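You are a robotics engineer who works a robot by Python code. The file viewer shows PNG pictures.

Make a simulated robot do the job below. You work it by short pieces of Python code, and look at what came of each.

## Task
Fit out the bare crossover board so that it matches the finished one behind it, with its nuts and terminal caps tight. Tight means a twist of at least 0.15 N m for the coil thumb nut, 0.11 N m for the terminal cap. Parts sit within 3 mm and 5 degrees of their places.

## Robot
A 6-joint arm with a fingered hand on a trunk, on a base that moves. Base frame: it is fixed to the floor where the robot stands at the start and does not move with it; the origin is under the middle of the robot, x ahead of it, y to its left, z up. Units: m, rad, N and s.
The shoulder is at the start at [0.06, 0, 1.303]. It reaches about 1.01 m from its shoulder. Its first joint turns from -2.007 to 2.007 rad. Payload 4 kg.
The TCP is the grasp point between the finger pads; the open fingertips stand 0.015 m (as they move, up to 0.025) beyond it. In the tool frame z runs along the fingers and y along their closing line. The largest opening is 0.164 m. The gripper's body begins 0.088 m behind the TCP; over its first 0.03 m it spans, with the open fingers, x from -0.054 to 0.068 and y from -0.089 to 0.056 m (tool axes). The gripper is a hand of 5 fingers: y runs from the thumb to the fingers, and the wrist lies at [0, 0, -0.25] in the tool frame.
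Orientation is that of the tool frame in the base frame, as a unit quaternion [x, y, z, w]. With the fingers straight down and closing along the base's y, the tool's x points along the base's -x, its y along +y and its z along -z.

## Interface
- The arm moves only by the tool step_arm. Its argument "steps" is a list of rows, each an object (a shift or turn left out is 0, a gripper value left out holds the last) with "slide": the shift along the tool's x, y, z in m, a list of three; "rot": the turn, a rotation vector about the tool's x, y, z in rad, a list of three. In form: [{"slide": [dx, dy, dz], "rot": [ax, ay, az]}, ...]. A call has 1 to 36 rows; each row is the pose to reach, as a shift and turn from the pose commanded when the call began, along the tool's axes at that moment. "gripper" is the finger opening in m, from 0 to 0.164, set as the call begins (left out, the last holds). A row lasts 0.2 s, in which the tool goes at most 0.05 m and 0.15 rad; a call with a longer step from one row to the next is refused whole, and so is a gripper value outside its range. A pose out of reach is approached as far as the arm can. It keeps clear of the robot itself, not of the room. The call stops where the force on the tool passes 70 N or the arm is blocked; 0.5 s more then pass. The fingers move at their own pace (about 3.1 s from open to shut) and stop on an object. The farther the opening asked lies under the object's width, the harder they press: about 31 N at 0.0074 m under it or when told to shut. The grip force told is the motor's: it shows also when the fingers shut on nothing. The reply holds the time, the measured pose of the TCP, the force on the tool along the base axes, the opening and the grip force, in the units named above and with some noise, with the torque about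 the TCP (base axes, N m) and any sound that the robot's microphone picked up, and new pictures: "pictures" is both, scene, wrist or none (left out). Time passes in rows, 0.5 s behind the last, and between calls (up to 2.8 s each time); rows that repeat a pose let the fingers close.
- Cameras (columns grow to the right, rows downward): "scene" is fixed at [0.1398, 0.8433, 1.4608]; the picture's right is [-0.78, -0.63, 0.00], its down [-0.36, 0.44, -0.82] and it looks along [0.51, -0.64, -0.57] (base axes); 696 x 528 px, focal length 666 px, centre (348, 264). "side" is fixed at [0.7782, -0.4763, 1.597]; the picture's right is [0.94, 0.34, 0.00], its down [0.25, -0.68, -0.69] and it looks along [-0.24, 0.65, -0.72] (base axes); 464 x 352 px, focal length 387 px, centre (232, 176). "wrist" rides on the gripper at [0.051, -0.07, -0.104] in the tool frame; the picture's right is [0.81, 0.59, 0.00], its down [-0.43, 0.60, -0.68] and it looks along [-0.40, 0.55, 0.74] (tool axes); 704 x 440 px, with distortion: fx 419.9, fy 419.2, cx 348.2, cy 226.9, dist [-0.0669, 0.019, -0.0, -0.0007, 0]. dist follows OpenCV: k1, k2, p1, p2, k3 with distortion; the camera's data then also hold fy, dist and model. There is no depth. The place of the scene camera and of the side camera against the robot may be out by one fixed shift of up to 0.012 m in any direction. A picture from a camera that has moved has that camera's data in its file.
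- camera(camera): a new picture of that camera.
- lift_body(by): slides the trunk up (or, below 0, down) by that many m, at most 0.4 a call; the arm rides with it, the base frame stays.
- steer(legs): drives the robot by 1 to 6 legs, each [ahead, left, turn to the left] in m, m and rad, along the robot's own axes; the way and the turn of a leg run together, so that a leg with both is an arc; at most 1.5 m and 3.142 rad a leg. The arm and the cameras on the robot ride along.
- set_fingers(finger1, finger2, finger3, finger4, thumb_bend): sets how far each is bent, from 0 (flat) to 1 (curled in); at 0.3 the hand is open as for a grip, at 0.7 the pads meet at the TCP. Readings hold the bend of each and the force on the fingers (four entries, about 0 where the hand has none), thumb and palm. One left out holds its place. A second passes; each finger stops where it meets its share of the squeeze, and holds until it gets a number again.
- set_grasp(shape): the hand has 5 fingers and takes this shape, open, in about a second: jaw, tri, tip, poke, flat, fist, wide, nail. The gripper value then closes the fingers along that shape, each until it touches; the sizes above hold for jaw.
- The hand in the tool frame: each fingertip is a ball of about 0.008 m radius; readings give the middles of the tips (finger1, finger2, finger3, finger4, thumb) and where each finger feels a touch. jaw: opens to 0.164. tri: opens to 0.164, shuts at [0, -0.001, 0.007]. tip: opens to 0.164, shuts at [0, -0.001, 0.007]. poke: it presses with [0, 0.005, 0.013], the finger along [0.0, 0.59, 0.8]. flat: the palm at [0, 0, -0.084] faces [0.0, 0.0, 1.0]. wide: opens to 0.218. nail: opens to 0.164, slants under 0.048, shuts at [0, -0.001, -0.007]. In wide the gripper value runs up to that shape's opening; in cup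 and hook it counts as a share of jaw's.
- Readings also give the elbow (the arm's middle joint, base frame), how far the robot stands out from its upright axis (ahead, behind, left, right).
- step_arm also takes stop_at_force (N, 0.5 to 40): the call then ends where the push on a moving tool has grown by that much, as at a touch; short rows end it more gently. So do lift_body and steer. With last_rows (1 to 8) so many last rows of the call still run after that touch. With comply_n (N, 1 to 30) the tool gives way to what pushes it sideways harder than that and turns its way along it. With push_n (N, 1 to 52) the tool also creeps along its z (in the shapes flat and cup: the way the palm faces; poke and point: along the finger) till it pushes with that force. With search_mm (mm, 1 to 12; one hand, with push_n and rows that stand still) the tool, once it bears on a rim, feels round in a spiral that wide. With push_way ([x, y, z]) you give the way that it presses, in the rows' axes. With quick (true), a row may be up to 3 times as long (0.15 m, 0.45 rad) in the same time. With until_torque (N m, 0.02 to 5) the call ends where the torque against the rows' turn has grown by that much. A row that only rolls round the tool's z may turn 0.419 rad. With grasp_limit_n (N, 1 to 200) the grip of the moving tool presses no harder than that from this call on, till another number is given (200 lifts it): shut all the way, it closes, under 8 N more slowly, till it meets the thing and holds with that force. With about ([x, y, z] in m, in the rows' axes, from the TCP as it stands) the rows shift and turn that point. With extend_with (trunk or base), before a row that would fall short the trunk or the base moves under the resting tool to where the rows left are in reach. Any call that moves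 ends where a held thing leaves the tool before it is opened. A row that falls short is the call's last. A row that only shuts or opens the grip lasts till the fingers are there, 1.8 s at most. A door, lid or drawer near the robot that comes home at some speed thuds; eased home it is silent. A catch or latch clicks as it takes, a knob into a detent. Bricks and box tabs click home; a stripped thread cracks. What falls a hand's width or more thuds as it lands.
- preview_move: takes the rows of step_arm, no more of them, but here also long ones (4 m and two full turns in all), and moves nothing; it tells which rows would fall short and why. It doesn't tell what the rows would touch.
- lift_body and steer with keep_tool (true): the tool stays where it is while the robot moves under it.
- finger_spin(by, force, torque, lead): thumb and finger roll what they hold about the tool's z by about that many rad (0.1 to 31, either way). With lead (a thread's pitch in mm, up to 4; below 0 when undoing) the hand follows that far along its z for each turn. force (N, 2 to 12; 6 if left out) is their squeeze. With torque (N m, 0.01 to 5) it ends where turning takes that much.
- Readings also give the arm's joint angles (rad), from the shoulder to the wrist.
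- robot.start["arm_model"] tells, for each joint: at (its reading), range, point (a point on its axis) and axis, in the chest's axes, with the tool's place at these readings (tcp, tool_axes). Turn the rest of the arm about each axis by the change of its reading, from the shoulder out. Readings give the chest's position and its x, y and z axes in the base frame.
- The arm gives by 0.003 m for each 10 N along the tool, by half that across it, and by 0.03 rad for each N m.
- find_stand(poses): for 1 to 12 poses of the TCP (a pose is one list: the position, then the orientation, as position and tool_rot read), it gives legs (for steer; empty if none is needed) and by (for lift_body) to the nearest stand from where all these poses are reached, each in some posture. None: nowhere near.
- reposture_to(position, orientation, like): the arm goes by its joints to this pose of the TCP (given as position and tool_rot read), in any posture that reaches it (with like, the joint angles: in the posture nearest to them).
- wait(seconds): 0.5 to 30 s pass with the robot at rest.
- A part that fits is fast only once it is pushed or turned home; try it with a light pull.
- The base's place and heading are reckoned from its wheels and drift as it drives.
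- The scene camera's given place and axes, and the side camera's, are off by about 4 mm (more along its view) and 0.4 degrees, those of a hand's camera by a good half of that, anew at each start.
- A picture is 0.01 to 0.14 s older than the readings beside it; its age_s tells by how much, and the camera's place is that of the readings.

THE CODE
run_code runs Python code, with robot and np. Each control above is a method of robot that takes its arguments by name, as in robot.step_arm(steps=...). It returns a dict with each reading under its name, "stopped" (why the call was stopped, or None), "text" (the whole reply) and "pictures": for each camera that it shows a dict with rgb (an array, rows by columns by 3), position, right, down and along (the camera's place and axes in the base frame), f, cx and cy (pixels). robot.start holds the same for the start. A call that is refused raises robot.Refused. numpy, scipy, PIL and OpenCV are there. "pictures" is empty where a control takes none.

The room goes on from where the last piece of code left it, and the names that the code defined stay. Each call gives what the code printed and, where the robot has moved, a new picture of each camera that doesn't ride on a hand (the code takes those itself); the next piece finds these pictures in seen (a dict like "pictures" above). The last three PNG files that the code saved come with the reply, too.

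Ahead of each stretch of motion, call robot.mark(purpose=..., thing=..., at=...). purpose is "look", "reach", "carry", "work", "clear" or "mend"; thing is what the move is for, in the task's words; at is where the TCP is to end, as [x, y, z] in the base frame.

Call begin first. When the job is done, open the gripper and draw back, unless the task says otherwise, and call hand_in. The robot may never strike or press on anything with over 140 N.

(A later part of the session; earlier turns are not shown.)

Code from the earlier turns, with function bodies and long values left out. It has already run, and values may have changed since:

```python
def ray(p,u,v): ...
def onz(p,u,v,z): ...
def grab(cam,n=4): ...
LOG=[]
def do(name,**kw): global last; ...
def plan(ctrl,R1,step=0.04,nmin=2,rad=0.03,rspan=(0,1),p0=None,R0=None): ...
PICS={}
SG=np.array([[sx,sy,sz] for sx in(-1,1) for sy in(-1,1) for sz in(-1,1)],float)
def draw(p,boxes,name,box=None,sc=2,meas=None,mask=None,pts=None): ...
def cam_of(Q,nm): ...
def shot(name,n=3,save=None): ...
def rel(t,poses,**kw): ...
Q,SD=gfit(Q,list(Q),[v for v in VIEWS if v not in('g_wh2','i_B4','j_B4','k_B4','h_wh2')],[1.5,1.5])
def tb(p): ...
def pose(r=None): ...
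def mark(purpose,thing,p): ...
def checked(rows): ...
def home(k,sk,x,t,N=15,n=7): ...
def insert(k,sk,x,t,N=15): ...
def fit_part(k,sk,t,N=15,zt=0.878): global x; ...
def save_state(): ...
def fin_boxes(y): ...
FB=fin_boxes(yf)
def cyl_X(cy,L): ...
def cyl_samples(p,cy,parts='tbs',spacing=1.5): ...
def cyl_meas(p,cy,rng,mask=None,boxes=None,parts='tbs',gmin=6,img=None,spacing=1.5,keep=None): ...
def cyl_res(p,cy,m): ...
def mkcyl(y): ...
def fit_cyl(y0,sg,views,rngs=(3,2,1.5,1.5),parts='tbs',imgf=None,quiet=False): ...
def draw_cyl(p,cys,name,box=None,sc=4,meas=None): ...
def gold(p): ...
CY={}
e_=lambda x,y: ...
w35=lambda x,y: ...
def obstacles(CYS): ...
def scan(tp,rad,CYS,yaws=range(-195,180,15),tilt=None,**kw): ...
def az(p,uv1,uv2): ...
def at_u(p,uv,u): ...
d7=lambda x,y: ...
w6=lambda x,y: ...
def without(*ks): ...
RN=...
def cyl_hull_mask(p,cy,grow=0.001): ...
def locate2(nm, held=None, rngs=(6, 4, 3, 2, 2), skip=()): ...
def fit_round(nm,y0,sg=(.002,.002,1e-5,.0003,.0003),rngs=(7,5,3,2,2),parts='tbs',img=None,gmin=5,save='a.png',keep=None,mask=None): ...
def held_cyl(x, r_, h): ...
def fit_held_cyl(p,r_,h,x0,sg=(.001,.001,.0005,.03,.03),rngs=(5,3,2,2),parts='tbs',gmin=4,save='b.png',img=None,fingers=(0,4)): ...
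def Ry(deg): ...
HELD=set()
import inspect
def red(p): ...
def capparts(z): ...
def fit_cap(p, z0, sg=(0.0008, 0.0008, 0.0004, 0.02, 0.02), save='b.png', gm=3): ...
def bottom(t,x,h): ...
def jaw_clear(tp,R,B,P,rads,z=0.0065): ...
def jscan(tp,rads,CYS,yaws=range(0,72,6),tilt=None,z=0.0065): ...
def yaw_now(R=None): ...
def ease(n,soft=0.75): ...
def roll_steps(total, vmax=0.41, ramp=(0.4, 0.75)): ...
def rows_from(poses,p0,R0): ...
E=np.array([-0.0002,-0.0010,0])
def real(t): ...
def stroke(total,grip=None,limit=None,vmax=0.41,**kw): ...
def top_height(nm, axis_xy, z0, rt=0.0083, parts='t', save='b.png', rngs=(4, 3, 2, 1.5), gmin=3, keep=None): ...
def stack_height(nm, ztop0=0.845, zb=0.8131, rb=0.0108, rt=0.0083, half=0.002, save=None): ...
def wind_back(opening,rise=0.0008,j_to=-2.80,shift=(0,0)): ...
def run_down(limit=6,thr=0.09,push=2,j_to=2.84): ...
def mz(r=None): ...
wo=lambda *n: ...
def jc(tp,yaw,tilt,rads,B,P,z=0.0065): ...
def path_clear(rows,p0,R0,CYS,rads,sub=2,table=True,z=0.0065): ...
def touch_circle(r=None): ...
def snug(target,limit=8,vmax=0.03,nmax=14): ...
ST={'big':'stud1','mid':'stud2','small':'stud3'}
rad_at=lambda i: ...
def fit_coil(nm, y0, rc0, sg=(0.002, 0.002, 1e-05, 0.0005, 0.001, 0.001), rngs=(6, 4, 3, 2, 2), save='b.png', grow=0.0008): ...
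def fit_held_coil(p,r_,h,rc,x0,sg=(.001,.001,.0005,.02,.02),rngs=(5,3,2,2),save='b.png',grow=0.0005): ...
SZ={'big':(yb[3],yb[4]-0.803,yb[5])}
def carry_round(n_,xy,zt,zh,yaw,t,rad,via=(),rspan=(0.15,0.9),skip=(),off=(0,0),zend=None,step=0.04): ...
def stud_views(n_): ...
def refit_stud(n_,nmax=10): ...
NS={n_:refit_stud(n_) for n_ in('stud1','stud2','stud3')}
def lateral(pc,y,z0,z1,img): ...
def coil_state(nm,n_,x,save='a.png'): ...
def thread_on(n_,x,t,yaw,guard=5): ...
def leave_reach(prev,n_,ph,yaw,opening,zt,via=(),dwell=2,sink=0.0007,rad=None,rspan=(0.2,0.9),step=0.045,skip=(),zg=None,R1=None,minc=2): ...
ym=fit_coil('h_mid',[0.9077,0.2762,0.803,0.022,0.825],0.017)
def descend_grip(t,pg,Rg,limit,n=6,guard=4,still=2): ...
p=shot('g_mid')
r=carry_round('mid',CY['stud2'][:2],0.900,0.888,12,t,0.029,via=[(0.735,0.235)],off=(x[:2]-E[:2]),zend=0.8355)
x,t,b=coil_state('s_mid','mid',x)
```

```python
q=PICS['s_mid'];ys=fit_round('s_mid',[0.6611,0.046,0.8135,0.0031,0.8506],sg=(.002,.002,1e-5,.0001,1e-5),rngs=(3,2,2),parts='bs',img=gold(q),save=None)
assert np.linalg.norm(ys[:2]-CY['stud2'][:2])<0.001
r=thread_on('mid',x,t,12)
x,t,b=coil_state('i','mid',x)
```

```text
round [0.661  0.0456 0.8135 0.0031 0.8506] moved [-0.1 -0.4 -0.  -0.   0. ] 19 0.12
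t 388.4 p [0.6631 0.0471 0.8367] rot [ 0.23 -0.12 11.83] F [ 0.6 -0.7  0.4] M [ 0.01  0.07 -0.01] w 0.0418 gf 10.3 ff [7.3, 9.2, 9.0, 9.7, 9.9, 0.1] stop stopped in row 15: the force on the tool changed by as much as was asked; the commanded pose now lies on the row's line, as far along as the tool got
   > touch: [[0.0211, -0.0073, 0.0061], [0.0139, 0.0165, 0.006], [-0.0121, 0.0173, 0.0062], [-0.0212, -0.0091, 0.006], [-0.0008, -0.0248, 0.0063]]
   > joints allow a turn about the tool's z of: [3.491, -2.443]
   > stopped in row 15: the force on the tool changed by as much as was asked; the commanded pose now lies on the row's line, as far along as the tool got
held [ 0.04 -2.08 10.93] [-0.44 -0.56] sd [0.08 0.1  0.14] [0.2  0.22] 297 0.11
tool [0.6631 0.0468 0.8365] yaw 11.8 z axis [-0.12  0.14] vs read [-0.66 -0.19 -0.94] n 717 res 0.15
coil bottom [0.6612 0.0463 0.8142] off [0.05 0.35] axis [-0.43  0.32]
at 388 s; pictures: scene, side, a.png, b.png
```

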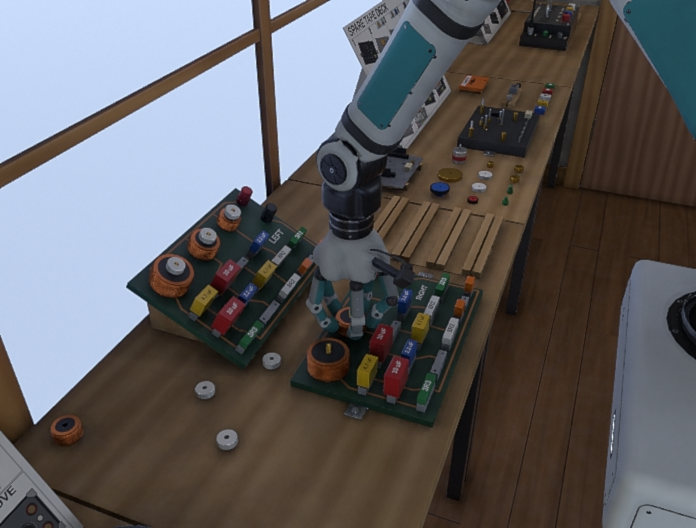

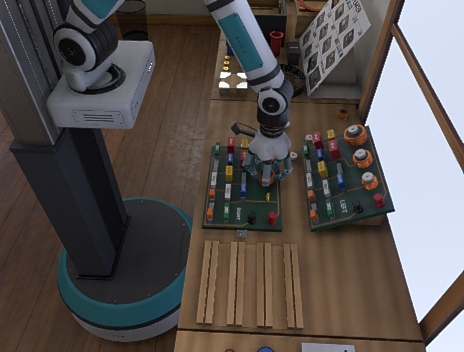

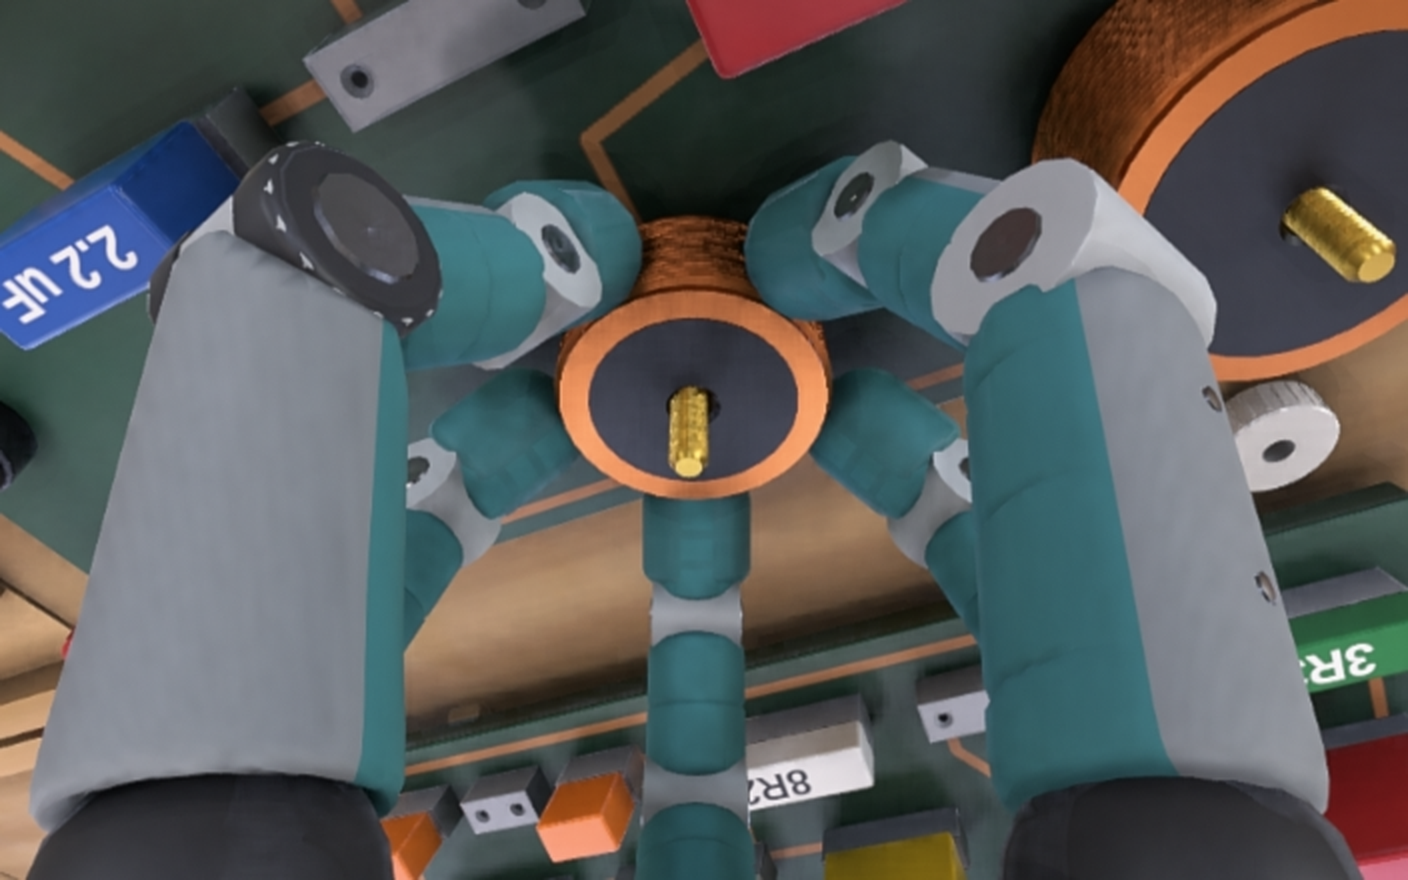

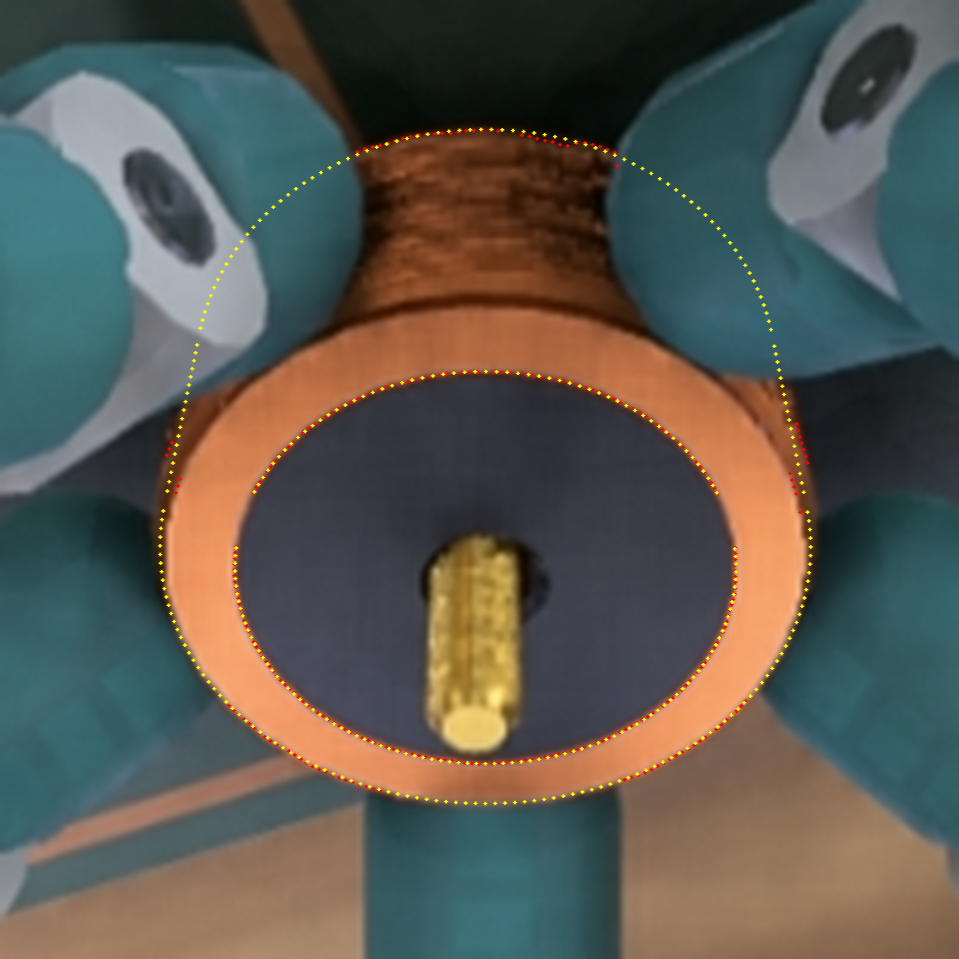

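```python
CY['mid']=np.array([0.6612,0.0462,0.8138,SZ['mid'][0],0.8138+SZ['mid'][1]]);HELD.discard('mid')
ex={k:v for k,v in FB.items() if not k.startswith('f') or k=='fan'}
for k_,(c_,R,hs) in ex.items():
    X=c_+(SG*hs)@R.T;print(k_,np.round(X.min(0),3),np.round(X.max(0),3))
c_,R,hs=FB['post'];X=c_+(SG*hs)@R.T;lo,hi=X.min(0),X.max(0)
pts=np.array([[lo[0],v_,z_] for v_ in(lo[1],hi[1]) for z_ in np.linspace(0.803,0.95,40)]+[[lo[0],v_,0.803] for v_ in np.linspace(lo[1],hi[1],20)]+[[u_,lo[1],0.803] for u_ in np.linspace(lo[0],hi[0],20)])
draw(PICS['h_big']['pc'],{},'a.png',pts=pts);draw(PICS['h_mid']['pc'],{},'b.png',pts=pts)
g=grab('scene',4);pcs=dict(cam_of(Q,'s0'));pcs['rgb']=g['rgb'];pcs.pop('fimg',None);draw(pcs,{},'c.png',box=(0,280,200,500),sc=5,pts=pts)
ys=fit_coil('h_big',[0.921,0.3573,0.803,0.0175,0.8215],0.012,sg=(.002,.002,1e-5,.001,.001,.001),save=None)
```

```text
poster [0.818 0.448 0.795] [1.002 0.752 1.065]
post [0.984 0.36  0.7  ] [1.016 0.42  1.5  ]
pane [ 1.  -0.4  0.7] [1.04 0.8  1.5 ]
fan [0.64  0.445 0.802] [0.82  0.615 0.838]
coil [0.9215 0.3563 0.803  0.0174 0.8208 0.0121] moved [ 0.5 -1.   0.  -0.1 -0.7  0.1] 102 0.11
at 388 s; pictures: a.png, b.png, c.png
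```

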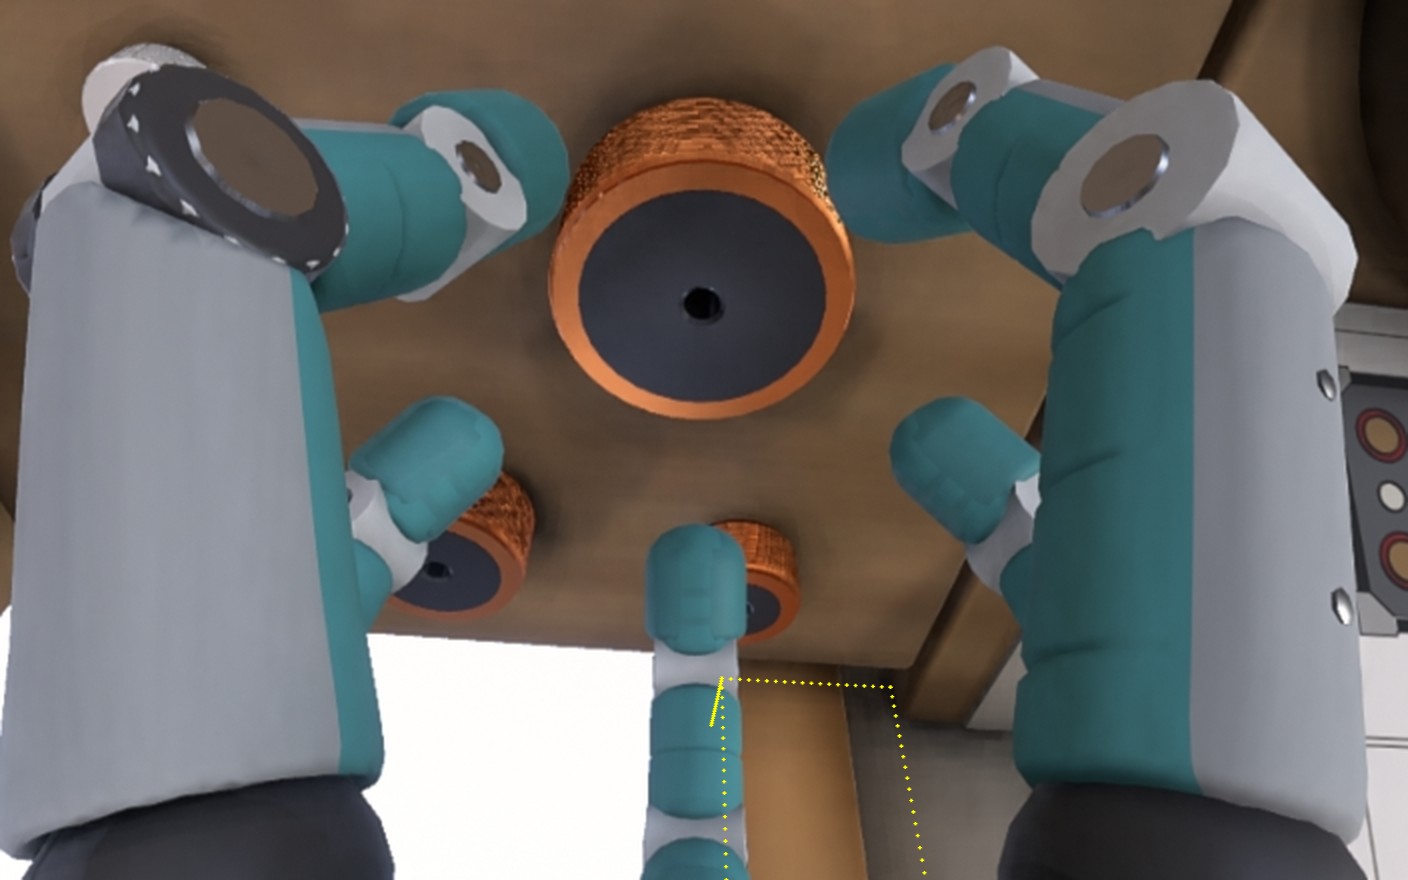

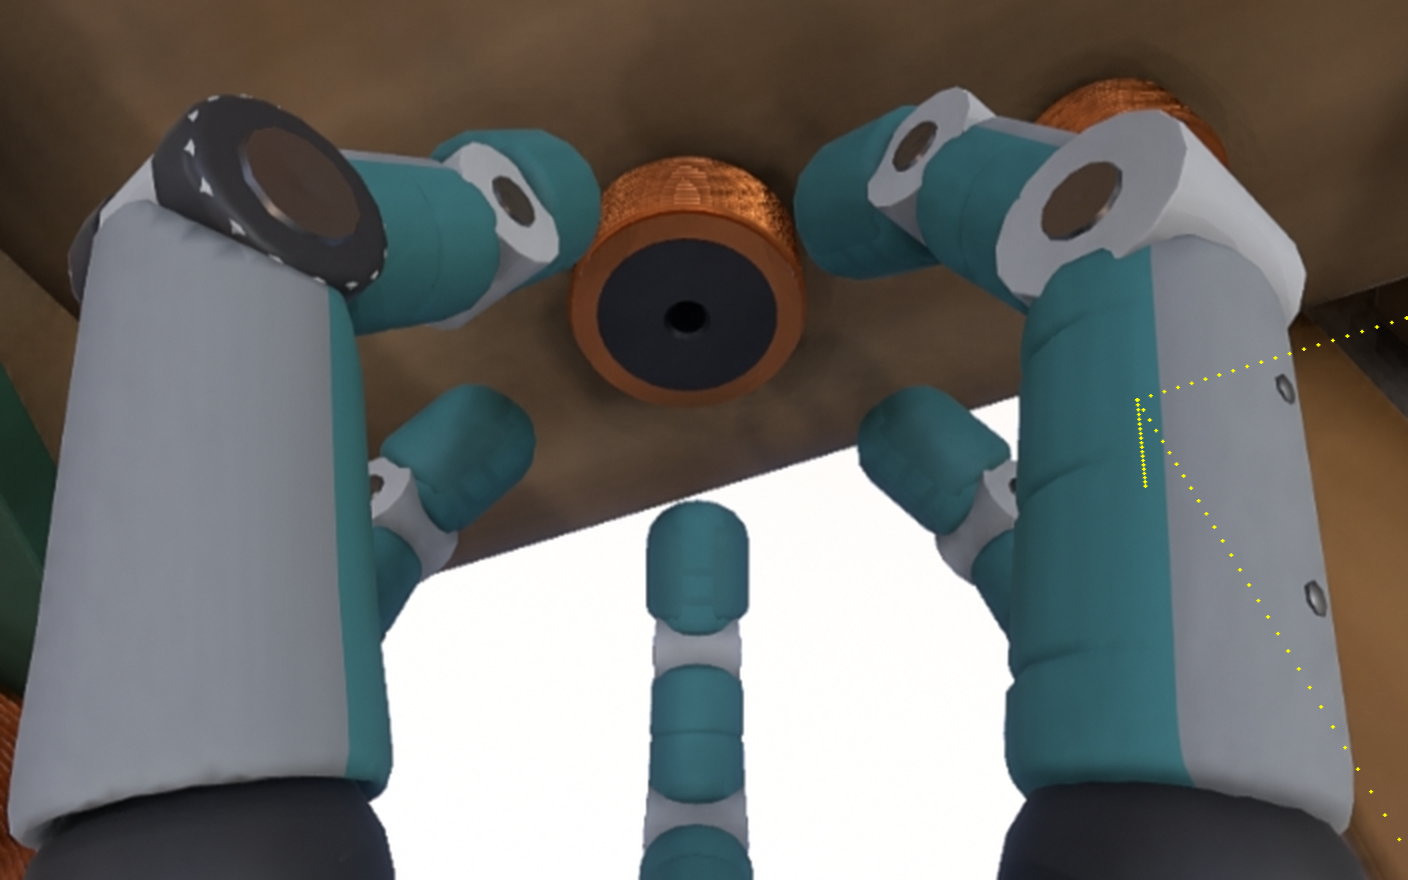

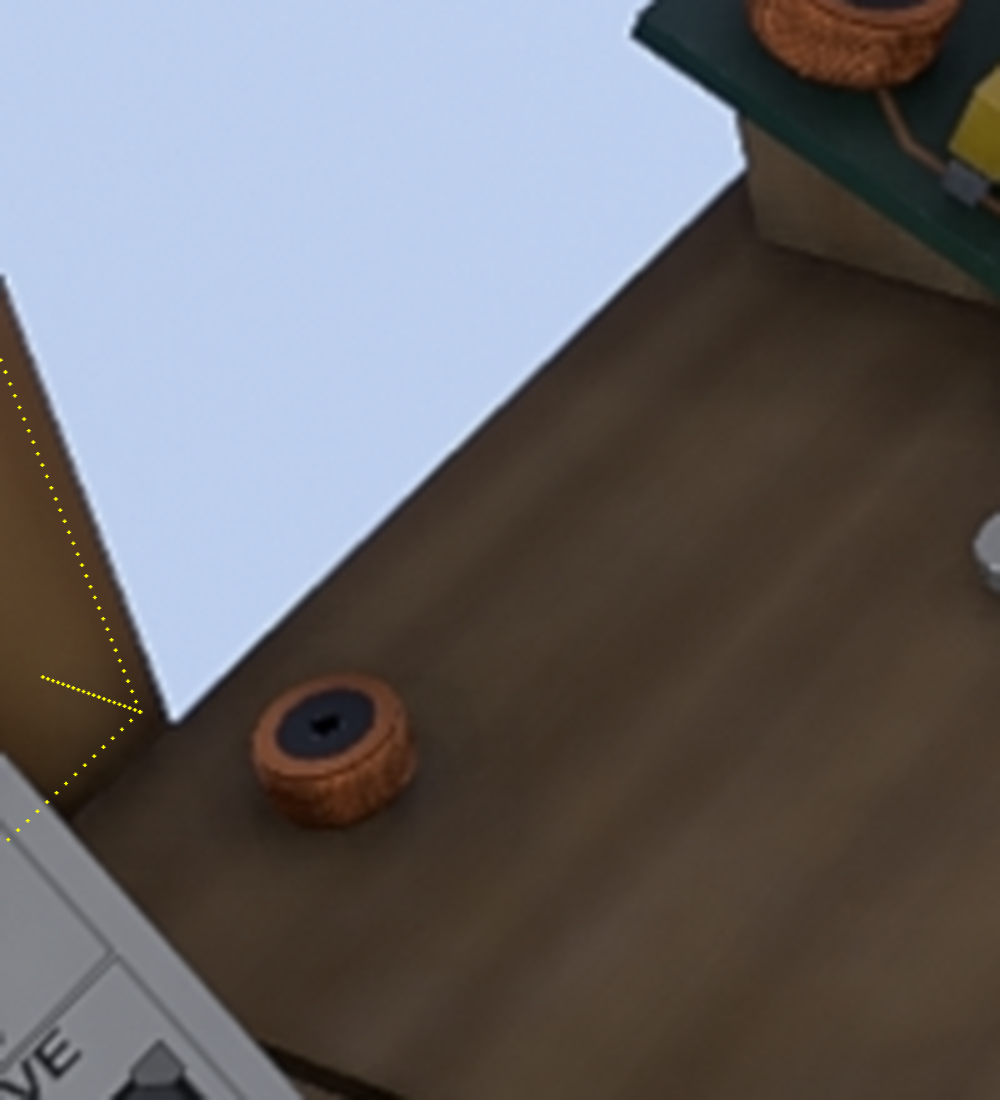

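```python
def vline(obs):
    A=[];b_=[]
    for pc,uvs in obs:
        for uv in uvs:
            P_=onz(pc,np.array(uv,float),0.5);P_=np.array(P_).reshape(-1)[:3];d=(P_-pc['position'])[:2];d/=np.linalg.norm(d);n=np.array([-d[1],d[0]]);A.append(n);b_.append(n@pc['position'][:2])
    A=np.array(A);b_=np.array(b_);s=np.linalg.lstsq(A,b_,rcond=None)[0];return s,np.round((A@s-b_)*1000,1)
hb,hm=PICS['h_big']['pc'],PICS['h_mid']['pc']
print('right edge',vline([(hb,[(842/2,668/2),(864/2,870/2)]),(hm,[(1308/2,318/2),(1400/2,413/2)])]))
print('table edge',onz(hm,np.array([1015/2,397/2]),0.803),onz(hb,np.array([800/2,661/2]),0.803),onz(pcs,np.array([172/5,280+722/5]),0.803))
pd_=dict(cam_of(Q,'d0'));g=grab('side',4);pd_['rgb']=g['rgb'];pd_.pop('fimg',None)
pts2=np.array([[0.984,0.36,z_] for z_ in np.linspace(0.803,1.3,60)]+[[0.974,0.36,z_] for z_ in np.linspace(0.803,1.3,30)])
draw(pd_,{},'a.png',box=(320,0,440,150),sc=7,pts=pts2)
```

```text
Traceback (most recent call last):
  File "code113", line 8, in <module>
    print('right edge',vline([(hb,[(842/2,668/2),(864/2,870/2)]),(hm,[(1308/2,318/2),(1400/2,413/2)])]))
                       ~~~~~^^^^^^^^^^^^^^^^^^^^^^^^^^^^^^^^^^^^^^^^^^^^^^^^^^^^^^^^^^^^^^^^^^^^^^^^^^^
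  File "code113", line 5, in vline
    P_=onz(pc,np.array(uv,float),0.5);P_=np.array(P_).reshape(-1)[:3];d=(P_-pc['position'])[:2];d/=np.linalg.norm(d);n=np.array([-d[1],d[0]]);A.append(n);b_.append(n@pc['position'][:2])
TypeError: onz() missing 1 required positional argument: 'z'
at 388 s; pictures: none, as the robot has not moved
```

```python
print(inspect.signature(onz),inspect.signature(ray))
def vline(obs):
    A=[];b_=[]
    for pc,uvs in obs:
        for uv in uvs:
            P_=np.array(onz(pc,uv[0],uv[1],0.5)).reshape(-1)[:3];d=(P_-pc['position'])[:2];d/=np.linalg.norm(d);n=np.array([-d[1],d[0]]);A.append(n);b_.append(n@pc['position'][:2])
    A=np.array(A);b_=np.array(b_);s=np.linalg.lstsq(A,b_,rcond=None)[0];return s,np.round((A@s-b_)*1000,1)
print('right edge',vline([(hb,[(842/2,668/2),(864/2,870/2)]),(hm,[(1308/2,318/2),(1400/2,413/2)])]))
print('table edge',onz(hm,1015/2,397/2,0.803),onz(hb,800/2,661/2,0.803),onz(pcs,172/5,280+722/5,0.803))
pd_=dict(cam_of(Q,'d0'));g=grab('side',4);pd_['rgb']=g['rgb'];pd_.pop('fimg',None)
pts2=np.array([[0.984,0.36,z_] for z_ in np.linspace(0.803,1.3,60)]+[[0.974,0.36,z_] for z_ in np.linspace(0.803,1.3,30)])
draw(pd_,{},'a.png',box=(320,0,440,150),sc=7,pts=pts2)
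```

```text
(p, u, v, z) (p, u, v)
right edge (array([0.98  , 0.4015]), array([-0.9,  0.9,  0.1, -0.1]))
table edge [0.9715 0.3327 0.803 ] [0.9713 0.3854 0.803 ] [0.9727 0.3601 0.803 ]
at 388 s; pictures: a.png
```

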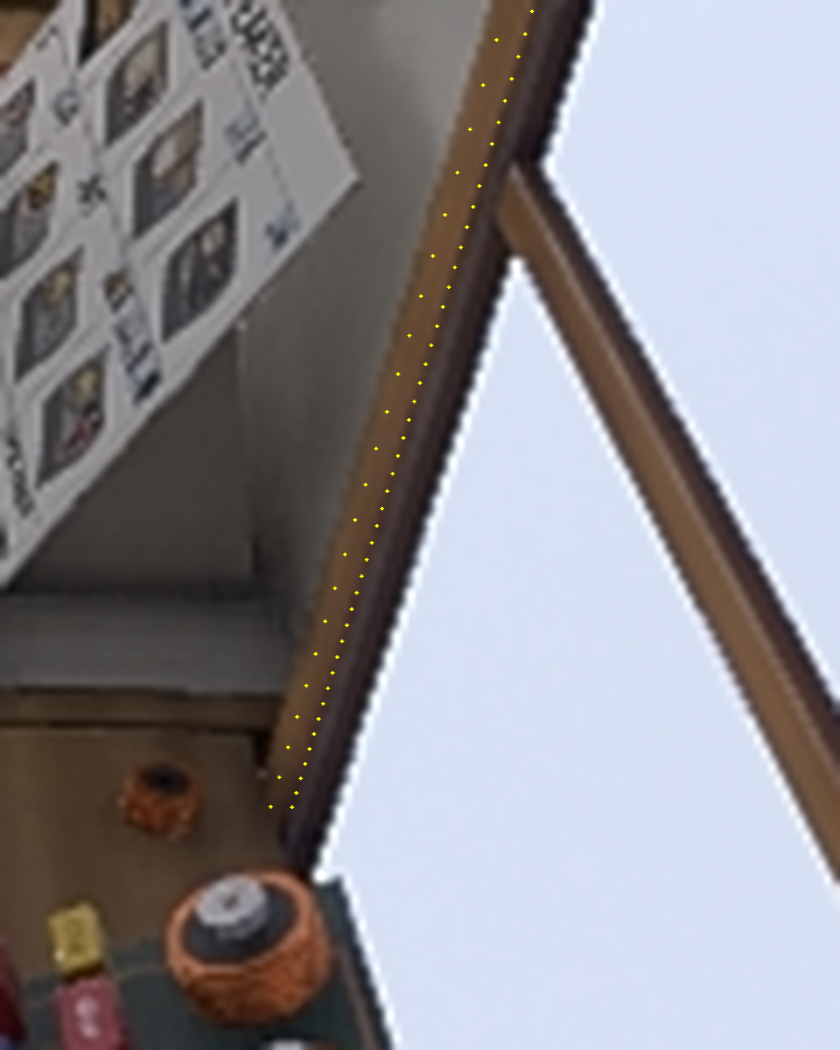

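```python
for nm,kw,r_ in LOG[-32:]:
    if 'stands out' in r_:
        p_,R_=pose(r_);bx=np.array(r_['robot x, y, heading']);hd=bx[2];ahead=np.array([np.cos(hd),np.sin(hd)])
        print(np.round(p_,3),'yaw %.0f'%np.degrees(np.arctan2(R_[1,1],R_[0,1])),'w',r_['grip_width'],'beyond TCP',round(r_['stands out'][0]-(np.array(r_['position'][:2])-bx[:2])@ahead,4))
```

```text
[ 0.672 -0.099  0.839] yaw 131 w 0.0266 beyond TCP 0.0659
[ 0.674 -0.1    0.838] yaw 65 w 0.0144 beyond TCP 0.0611
[ 0.674 -0.101  0.838] yaw 60 w 0.0136 beyond TCP 0.0613
[ 0.674 -0.101  0.838] yaw 59 w 0.0278 beyond TCP 0.0633
[0.744 0.086 0.867] yaw -0 w 0.0273 beyond TCP 0.0587
[0.747 0.086 0.836] yaw -0 w 0.0 beyond TCP 0.0569
[0.747 0.086 0.836] yaw -0 w 0.0 beyond TCP 0.0569
[0.732 0.079 0.836] yaw -0 w 0.0 beyond TCP 0.0573
[0.73 0.08 0.84] yaw -0 w 0.0263 beyond TCP 0.0595
[0.731 0.08  0.823] yaw -0 w 0.0266 beyond TCP 0.0595
[0.731 0.08  0.823] yaw -0 w 0.0158 beyond TCP 0.0574
[ 0.623 -0.1    0.86 ] yaw 126 w 0.0155 beyond TCP 0.0641
[ 0.624 -0.099  0.848] yaw 126 w 0.0155 beyond TCP 0.0625
[ 0.623 -0.1    0.847] yaw 164 w 0.015 beyond TCP 0.0794
[ 0.624 -0.099  0.846] yaw 127 w 0.0259 beyond TCP 0.0651
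[ 0.624 -0.101  0.845] yaw 164 w 0.015 beyond TCP 0.079
[ 0.624 -0.099  0.846] yaw 127 w 0.0255 beyond TCP 0.0642
[ 0.623 -0.1    0.844] yaw 164 w 0.0164 beyond TCP 0.0785
[ 0.624 -0.1    0.844] yaw 127 w 0.0262 beyond TCP 0.0653
[ 0.623 -0.099  0.842] yaw -5 w 0.0167 beyond TCP 0.0637
[ 0.624 -0.1    0.842] yaw -11 w 0.0168 beyond TCP 0.0632
[0.819 0.335 0.858] yaw 42 w 0.0747 beyond TCP 0.0815
[0.816 0.336 0.83 ] yaw 40 w 0.0747 beyond TCP 0.0825
[0.817 0.336 0.83 ] yaw 40 w 0.0562 beyond TCP 0.0753
[0.818 0.336 0.83 ] yaw 40 w 0.054 beyond TCP 0.074
[0.659 0.138 0.901] yaw 40 w 0.0535 beyond TCP 0.0759
[0.662 0.136 0.842] yaw 40 w 0.0535 beyond TCP 0.0748
[0.907 0.278 0.853] yaw 12 w 0.0609 beyond TCP 0.0754
[0.909 0.277 0.824] yaw 12 w 0.0609 beyond TCP 0.0738
[0.908 0.277 0.824] yaw 12 w 0.0432 beyond TCP 0.0673
[0.662 0.046 0.891] yaw 12 w 0.0424 beyond TCP 0.0665
[0.663 0.047 0.837] yaw 12 w 0.0418 beyond TCP 0.0677
at 388 s; pictures: none, as the robot has not moved
```

```python
FB['post']=(np.array([0.9985,0.377,1.1]),np.eye(3),np.array([0.0175,0.025,0.4]))
CY['small']=ys[:5].copy()
r=leave_reach('mid','small',np.array([0.907,0.353,0.850]),12,0.052,0.888,via=[(0.715,0.225)],zg=0.821,sink=0.0003)
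p=shot('h_small',save='a.png');t=locate2('h_small')
ys=fit_coil('h_small',CY['small'],0.012);print(real(t)[0])
```

```text
17 rows, clearance (8.3, 'f3', 'board', 0) (15.5, 'f2', 'small', 11)
t 393.7 p [0.9083 0.3552 0.8515] rot [-0.14 -0.39 12.24] F [-0.1 -0.1  0. ] M [ 0.02  0.05 -0.01] w 0.0517 gf 0.0 ff [0.0, 0.0, 0.1, 0.1, 0.0, 0.1] stop None
   > joints allow a turn about the tool's z of: [2.967, -2.967]
[-0.26, 1.155, 0.0, 0.883, -0.002, 1.094, 0.047]
tool [0.9083 0.3551 0.8516] yaw 12.3 z axis [ 0.46 -0.09] vs read [0. 0. 0.] no landmarks
coil [0.921  0.3569 0.803  0.0172 0.8213 0.0119] moved [-0.5  0.6 -0.  -0.2  0.5 -0.1] 278 0.14
[0.9074 0.3547 0.8516]
at 394 s; pictures: scene, side, a.png, b.png
```

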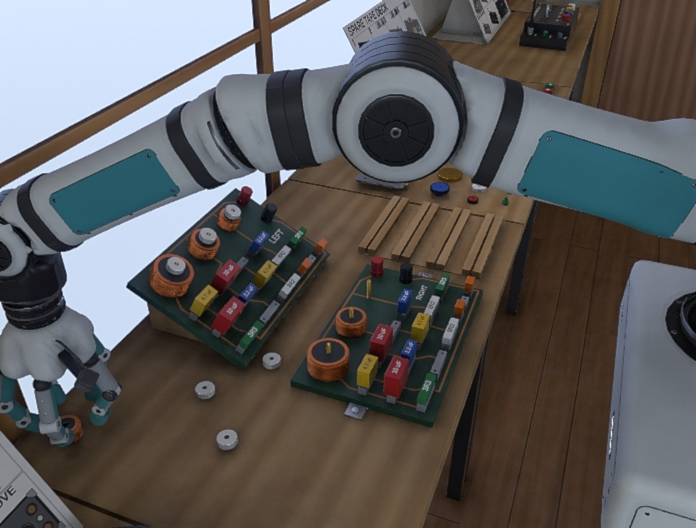

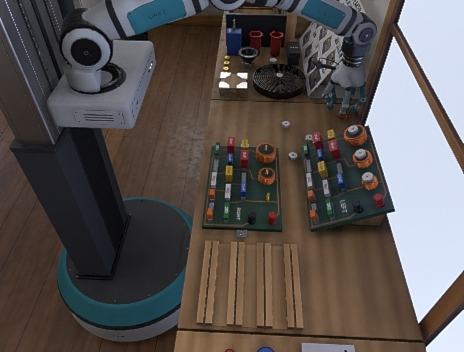

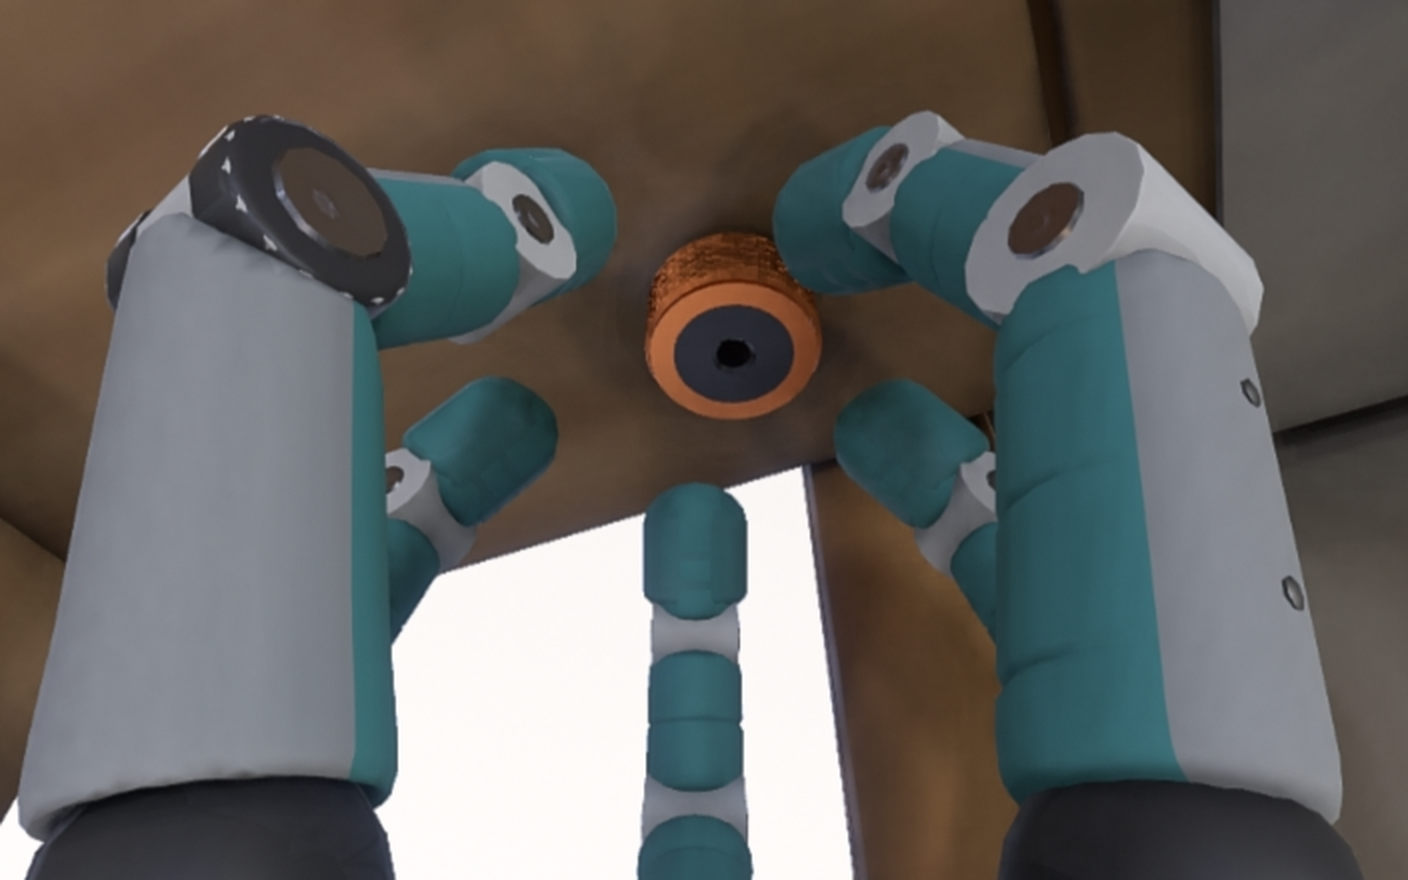

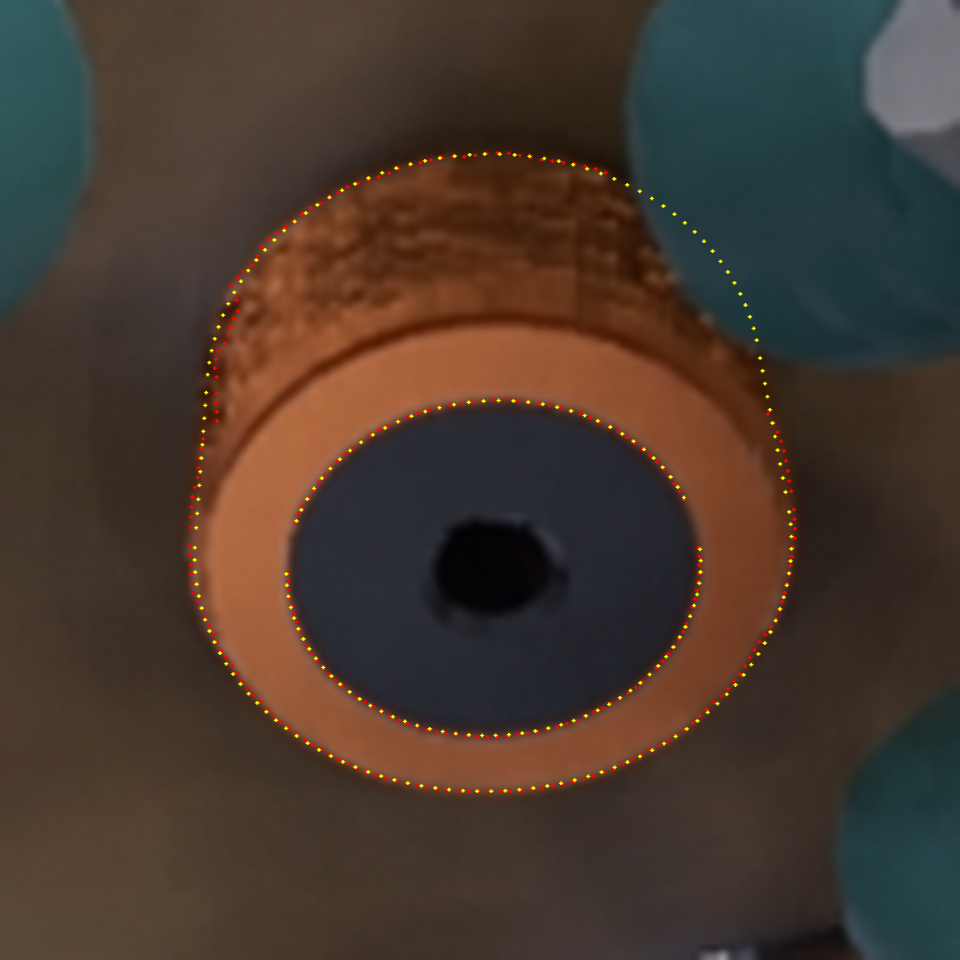

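```python
CY['small']=ys[:5].copy();SZ['small']=(ys[3],ys[4]-0.803,ys[5])
r=descend_grip(t,np.array([ys[0]-0.004,ys[1]-0.0005,0.8212]),Ry(12),9,n=7,guard=3)
if r:
    HELD.add('small');print(r.get('touch'))
    p=shot('g_small',save='a.png');x0=np.r_[p['tool'][1].T@(np.r_[ys[:2],0.803+SZ['small'][1]/2]-p['tool'][0]),0,0];x0[:2]=(x0[:2]+E[:2])/2
    x=fit_held_coil(p,*SZ['small'],x0,sg=(.003,.003,.0005,.02,.02),rngs=(8,6,4,3,2,2));t=locate2('g_small',held=held_cyl(x,*SZ['small'][:2]))
```

```text
t 395.6 p [0.9169 0.3567 0.8197] rot [ 0.02  0.16 11.83] F [ 0.1 -0.  -0.2] M [-0.02  0.01  0.02] w 0.0517 gf 0.0 ff [0.0, 0.0, 0.1, 0.0, 0.0, 0.1] stop None
   > joints allow a turn about the tool's z of: [2.967, -2.967]
t 397.3 p [0.9168 0.3568 0.8201] rot [ 0.02  0.16 11.83] F [-0.9  0.1  0.7] M [-0.01 -0.04 -0.02] w 0.0258 gf 6.7 ff [7.1, 6.6, 7.9, 5.0, 8.3, 0.1] stop None
   > mean force: [0.25, -0.16, 0.47]
   > touch: [[0.0164, -0.0052, 0.0065], [0.0117, 0.0146, 0.0066], [-0.0105, 0.0154, 0.0078], [-0.0167, -0.0053, 0.0067], [0.0005, -0.0157, 0.0071]]
   > joints allow a turn about the tool's z of: [2.967, -2.967]
[0.63, 0.62, 0.62, 0.63, 0.64]
[[0.0164, -0.0052, 0.0065], [0.0117, 0.0146, 0.0066], [-0.0105, 0.0154, 0.0078], [-0.0167, -0.0053, 0.0067], [0.0005, -0.0157, 0.0071]]
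held [0.08 0.55 9.73] [-0.26 -0.02] sd [0.13 0.18 0.24] [0.37 0.41] 185 0.08
tool [0.9176 0.3564 0.8212] yaw 11.9 z axis [-0.12 -0.02] vs read [0. 0. 0.] no landmarks
at 397 s; pictures: scene, side, a.png, b.png
```

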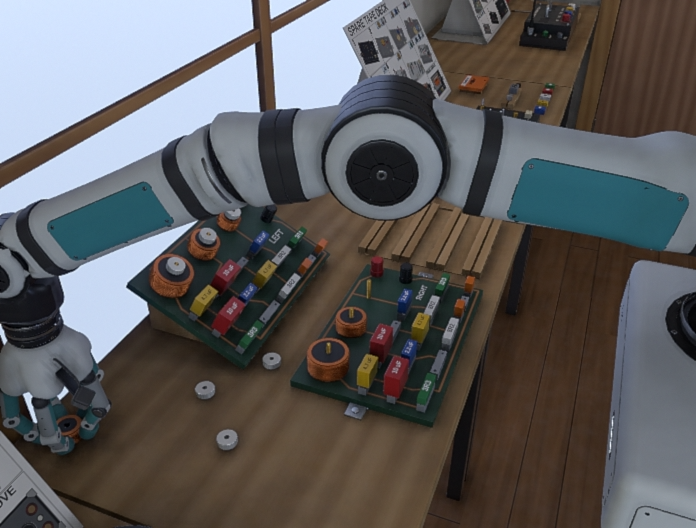

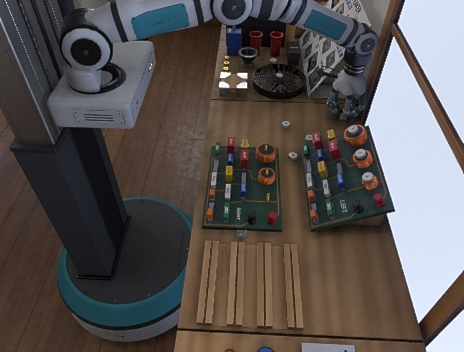

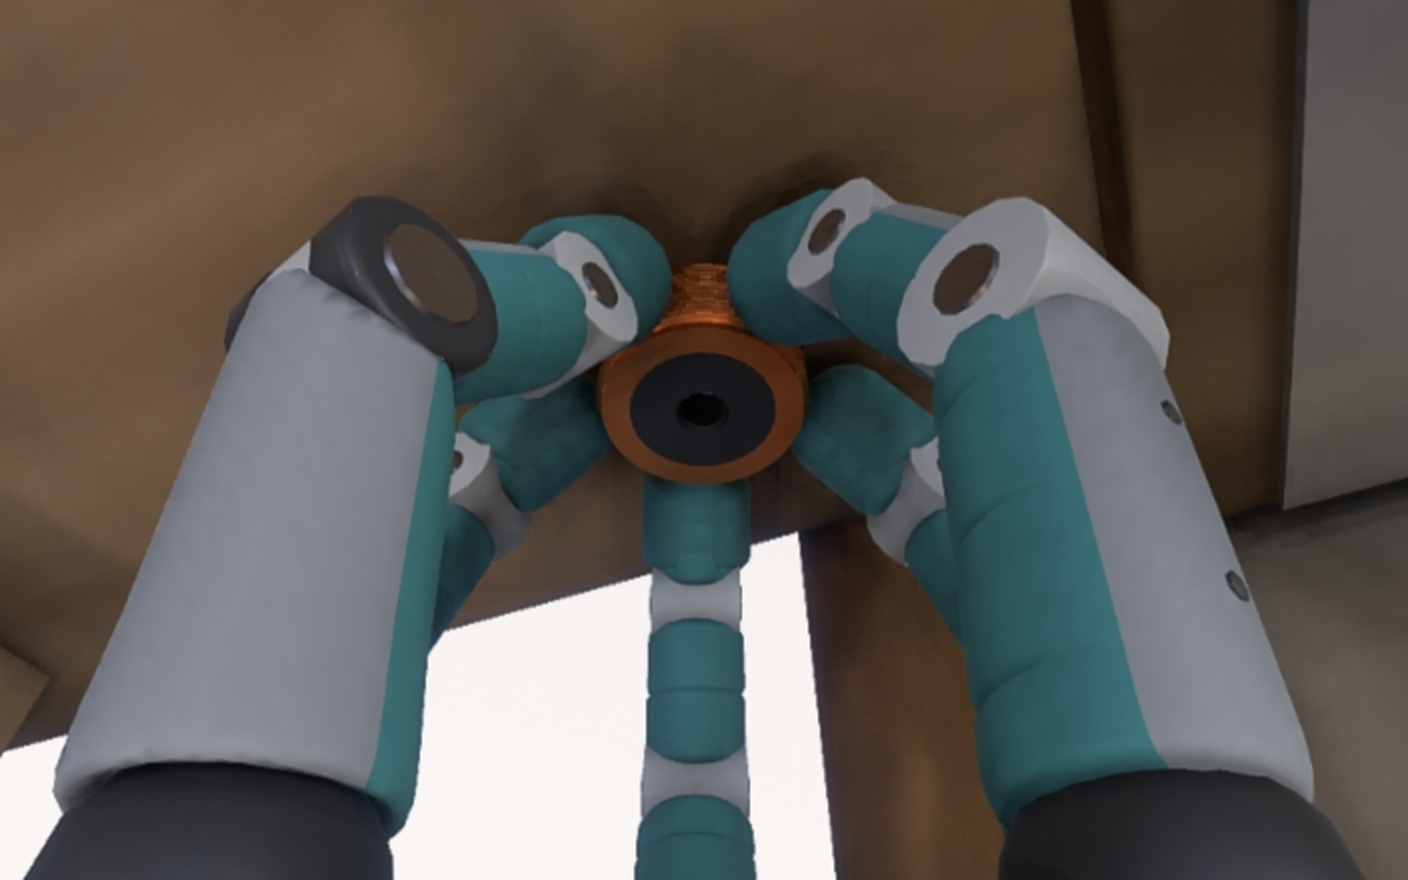

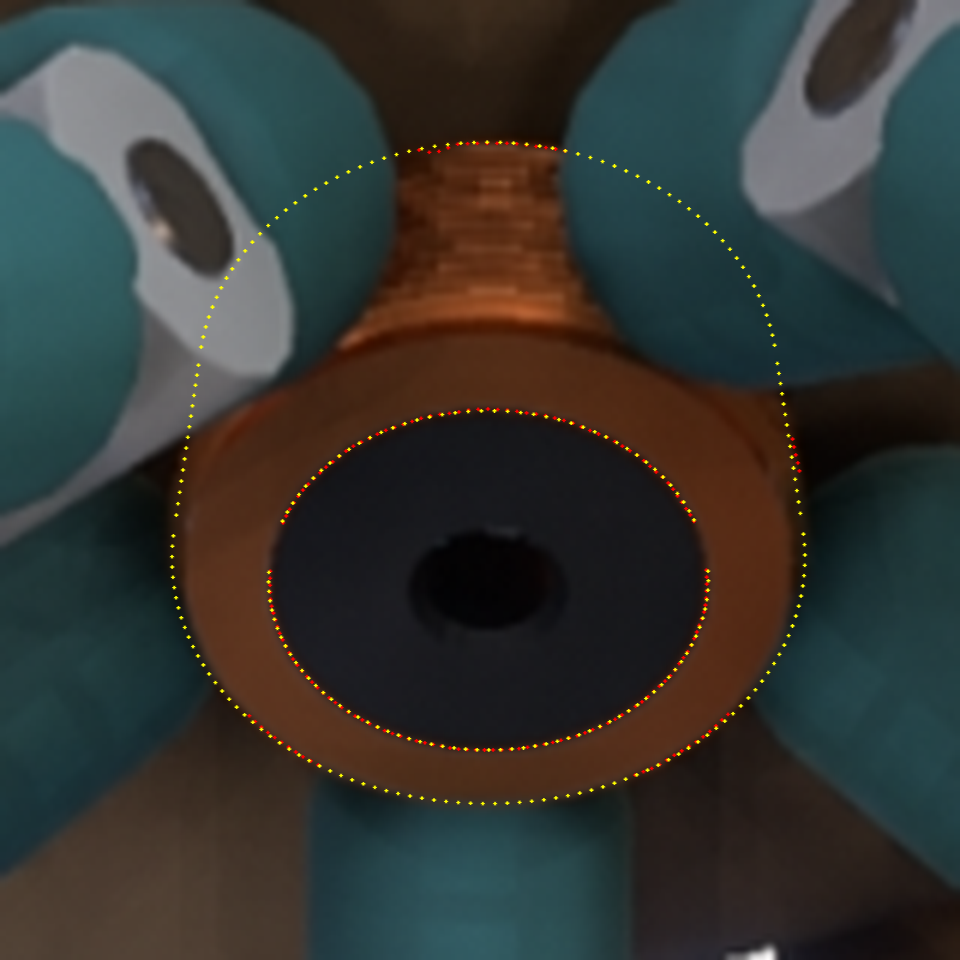

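```python
def carry_round(n_,xy,zt,zh,yaw,t,rad,via=(),rspan=(0.15,0.9),skip=(),off=(0,0),zend=None,step=0.04,lift=(0,0),minc=3):
    tr=real(t);Rt=Ry(yaw);o=Rt@np.r_[off,0];ph=np.r_[np.array(xy)-o[:2],zh]
    ctrl=[[tr[0][0]+lift[0],tr[0][1]+lift[1],zt]]+[[a,b_,zt] for a,b_ in via]+([[ph[0],ph[1],zt]] if zt-zh>0.008 else [])+[ph]
    rows=plan(ctrl,Rt,step=step,rad=0.035,rspan=rspan,p0=tr[0],R0=tr[1])
    c=path_clear(rows,*tr,wo(n_,*skip),[rad],table=False);print(len(rows),'rows, clearance',c)
    if c[0]<minc: raise RuntimeError('tight')
    mark('carry',RN[n_],np.r_[ph[:2],zend or zh])
    r=do('step_arm',steps=checked(rows));print(r['joint angles']);return r
jscan([0.6631,-0.0341,0.8325],[0.024,0.028],wo('small','stud3'))
r=carry_round('small',CY['stud3'][:2],0.893,0.880,12,t,0.024,via=[(0.715,0.225)],off=(x[:2]-E[:2]),zend=0.8325,lift=(-0.02,-0.008),step=0.045)
x,t,b=coil_state('s_small','small',x)
q=PICS['s_small'];yst=fit_round('s_small',[0.6631,-0.0341,0.8135,0.0031,0.8466],sg=(.002,.002,1e-5,.0001,1e-5),rngs=(3,2,2),parts='bs',img=gold(q),save=None)
```

```text
0:5(board) 6:5(board) 12:5(board) 18:5(board) 24:5(board) 30:5(board) 36:5(board) 42:5(board) 48:5(board) 54:5(board) 60:5(board) 66:5(board)
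17 rows, clearance (17.2, 'f3', 'post', 0)
t 401.8 p [ 0.6619 -0.0334  0.8798] rot [ 0.12  0.23 11.83] F [-0.5 -0.  -1.6] M [-0.01  0.01 -0.01] w 0.0257 gf 8.8 ff [8.7, 9.5, 10.5, 6.9, 9.4, 0.1] stop None
   > touch: [[0.0164, -0.0031, 0.0073], [0.0122, 0.0149, 0.0068], [-0.0121, 0.0154, 0.0076], [-0.0177, -0.0047, 0.007], [-0.0007, -0.0159, 0.0074]]
   > joints allow a turn about the tool's z of: [3.665, -2.269]
[0.424, 0.543, 0.0, 1.937, 0.0, 0.661, -0.634]
held [-0.06  0.84  9.62] [0.78 0.37] sd [0.13 0.17 0.23] [0.31 0.36] 186 0.11
tool [ 0.661  -0.0336  0.8784] yaw 11.9 z axis [-0.28  0.06] vs read [-0.86  0.25 -1.32] n 426 res 0.09
coil bottom [ 0.6616 -0.0334  0.8597] off [-1.48  0.69] axis [ 1.11 -0.26]
round [ 0.6621 -0.0338  0.8135  0.0031  0.8466] moved [-1.   0.3 -0.   0.  -0. ] 41 0.11
at 402 s; pictures: scene, side, a.png, b.png
```

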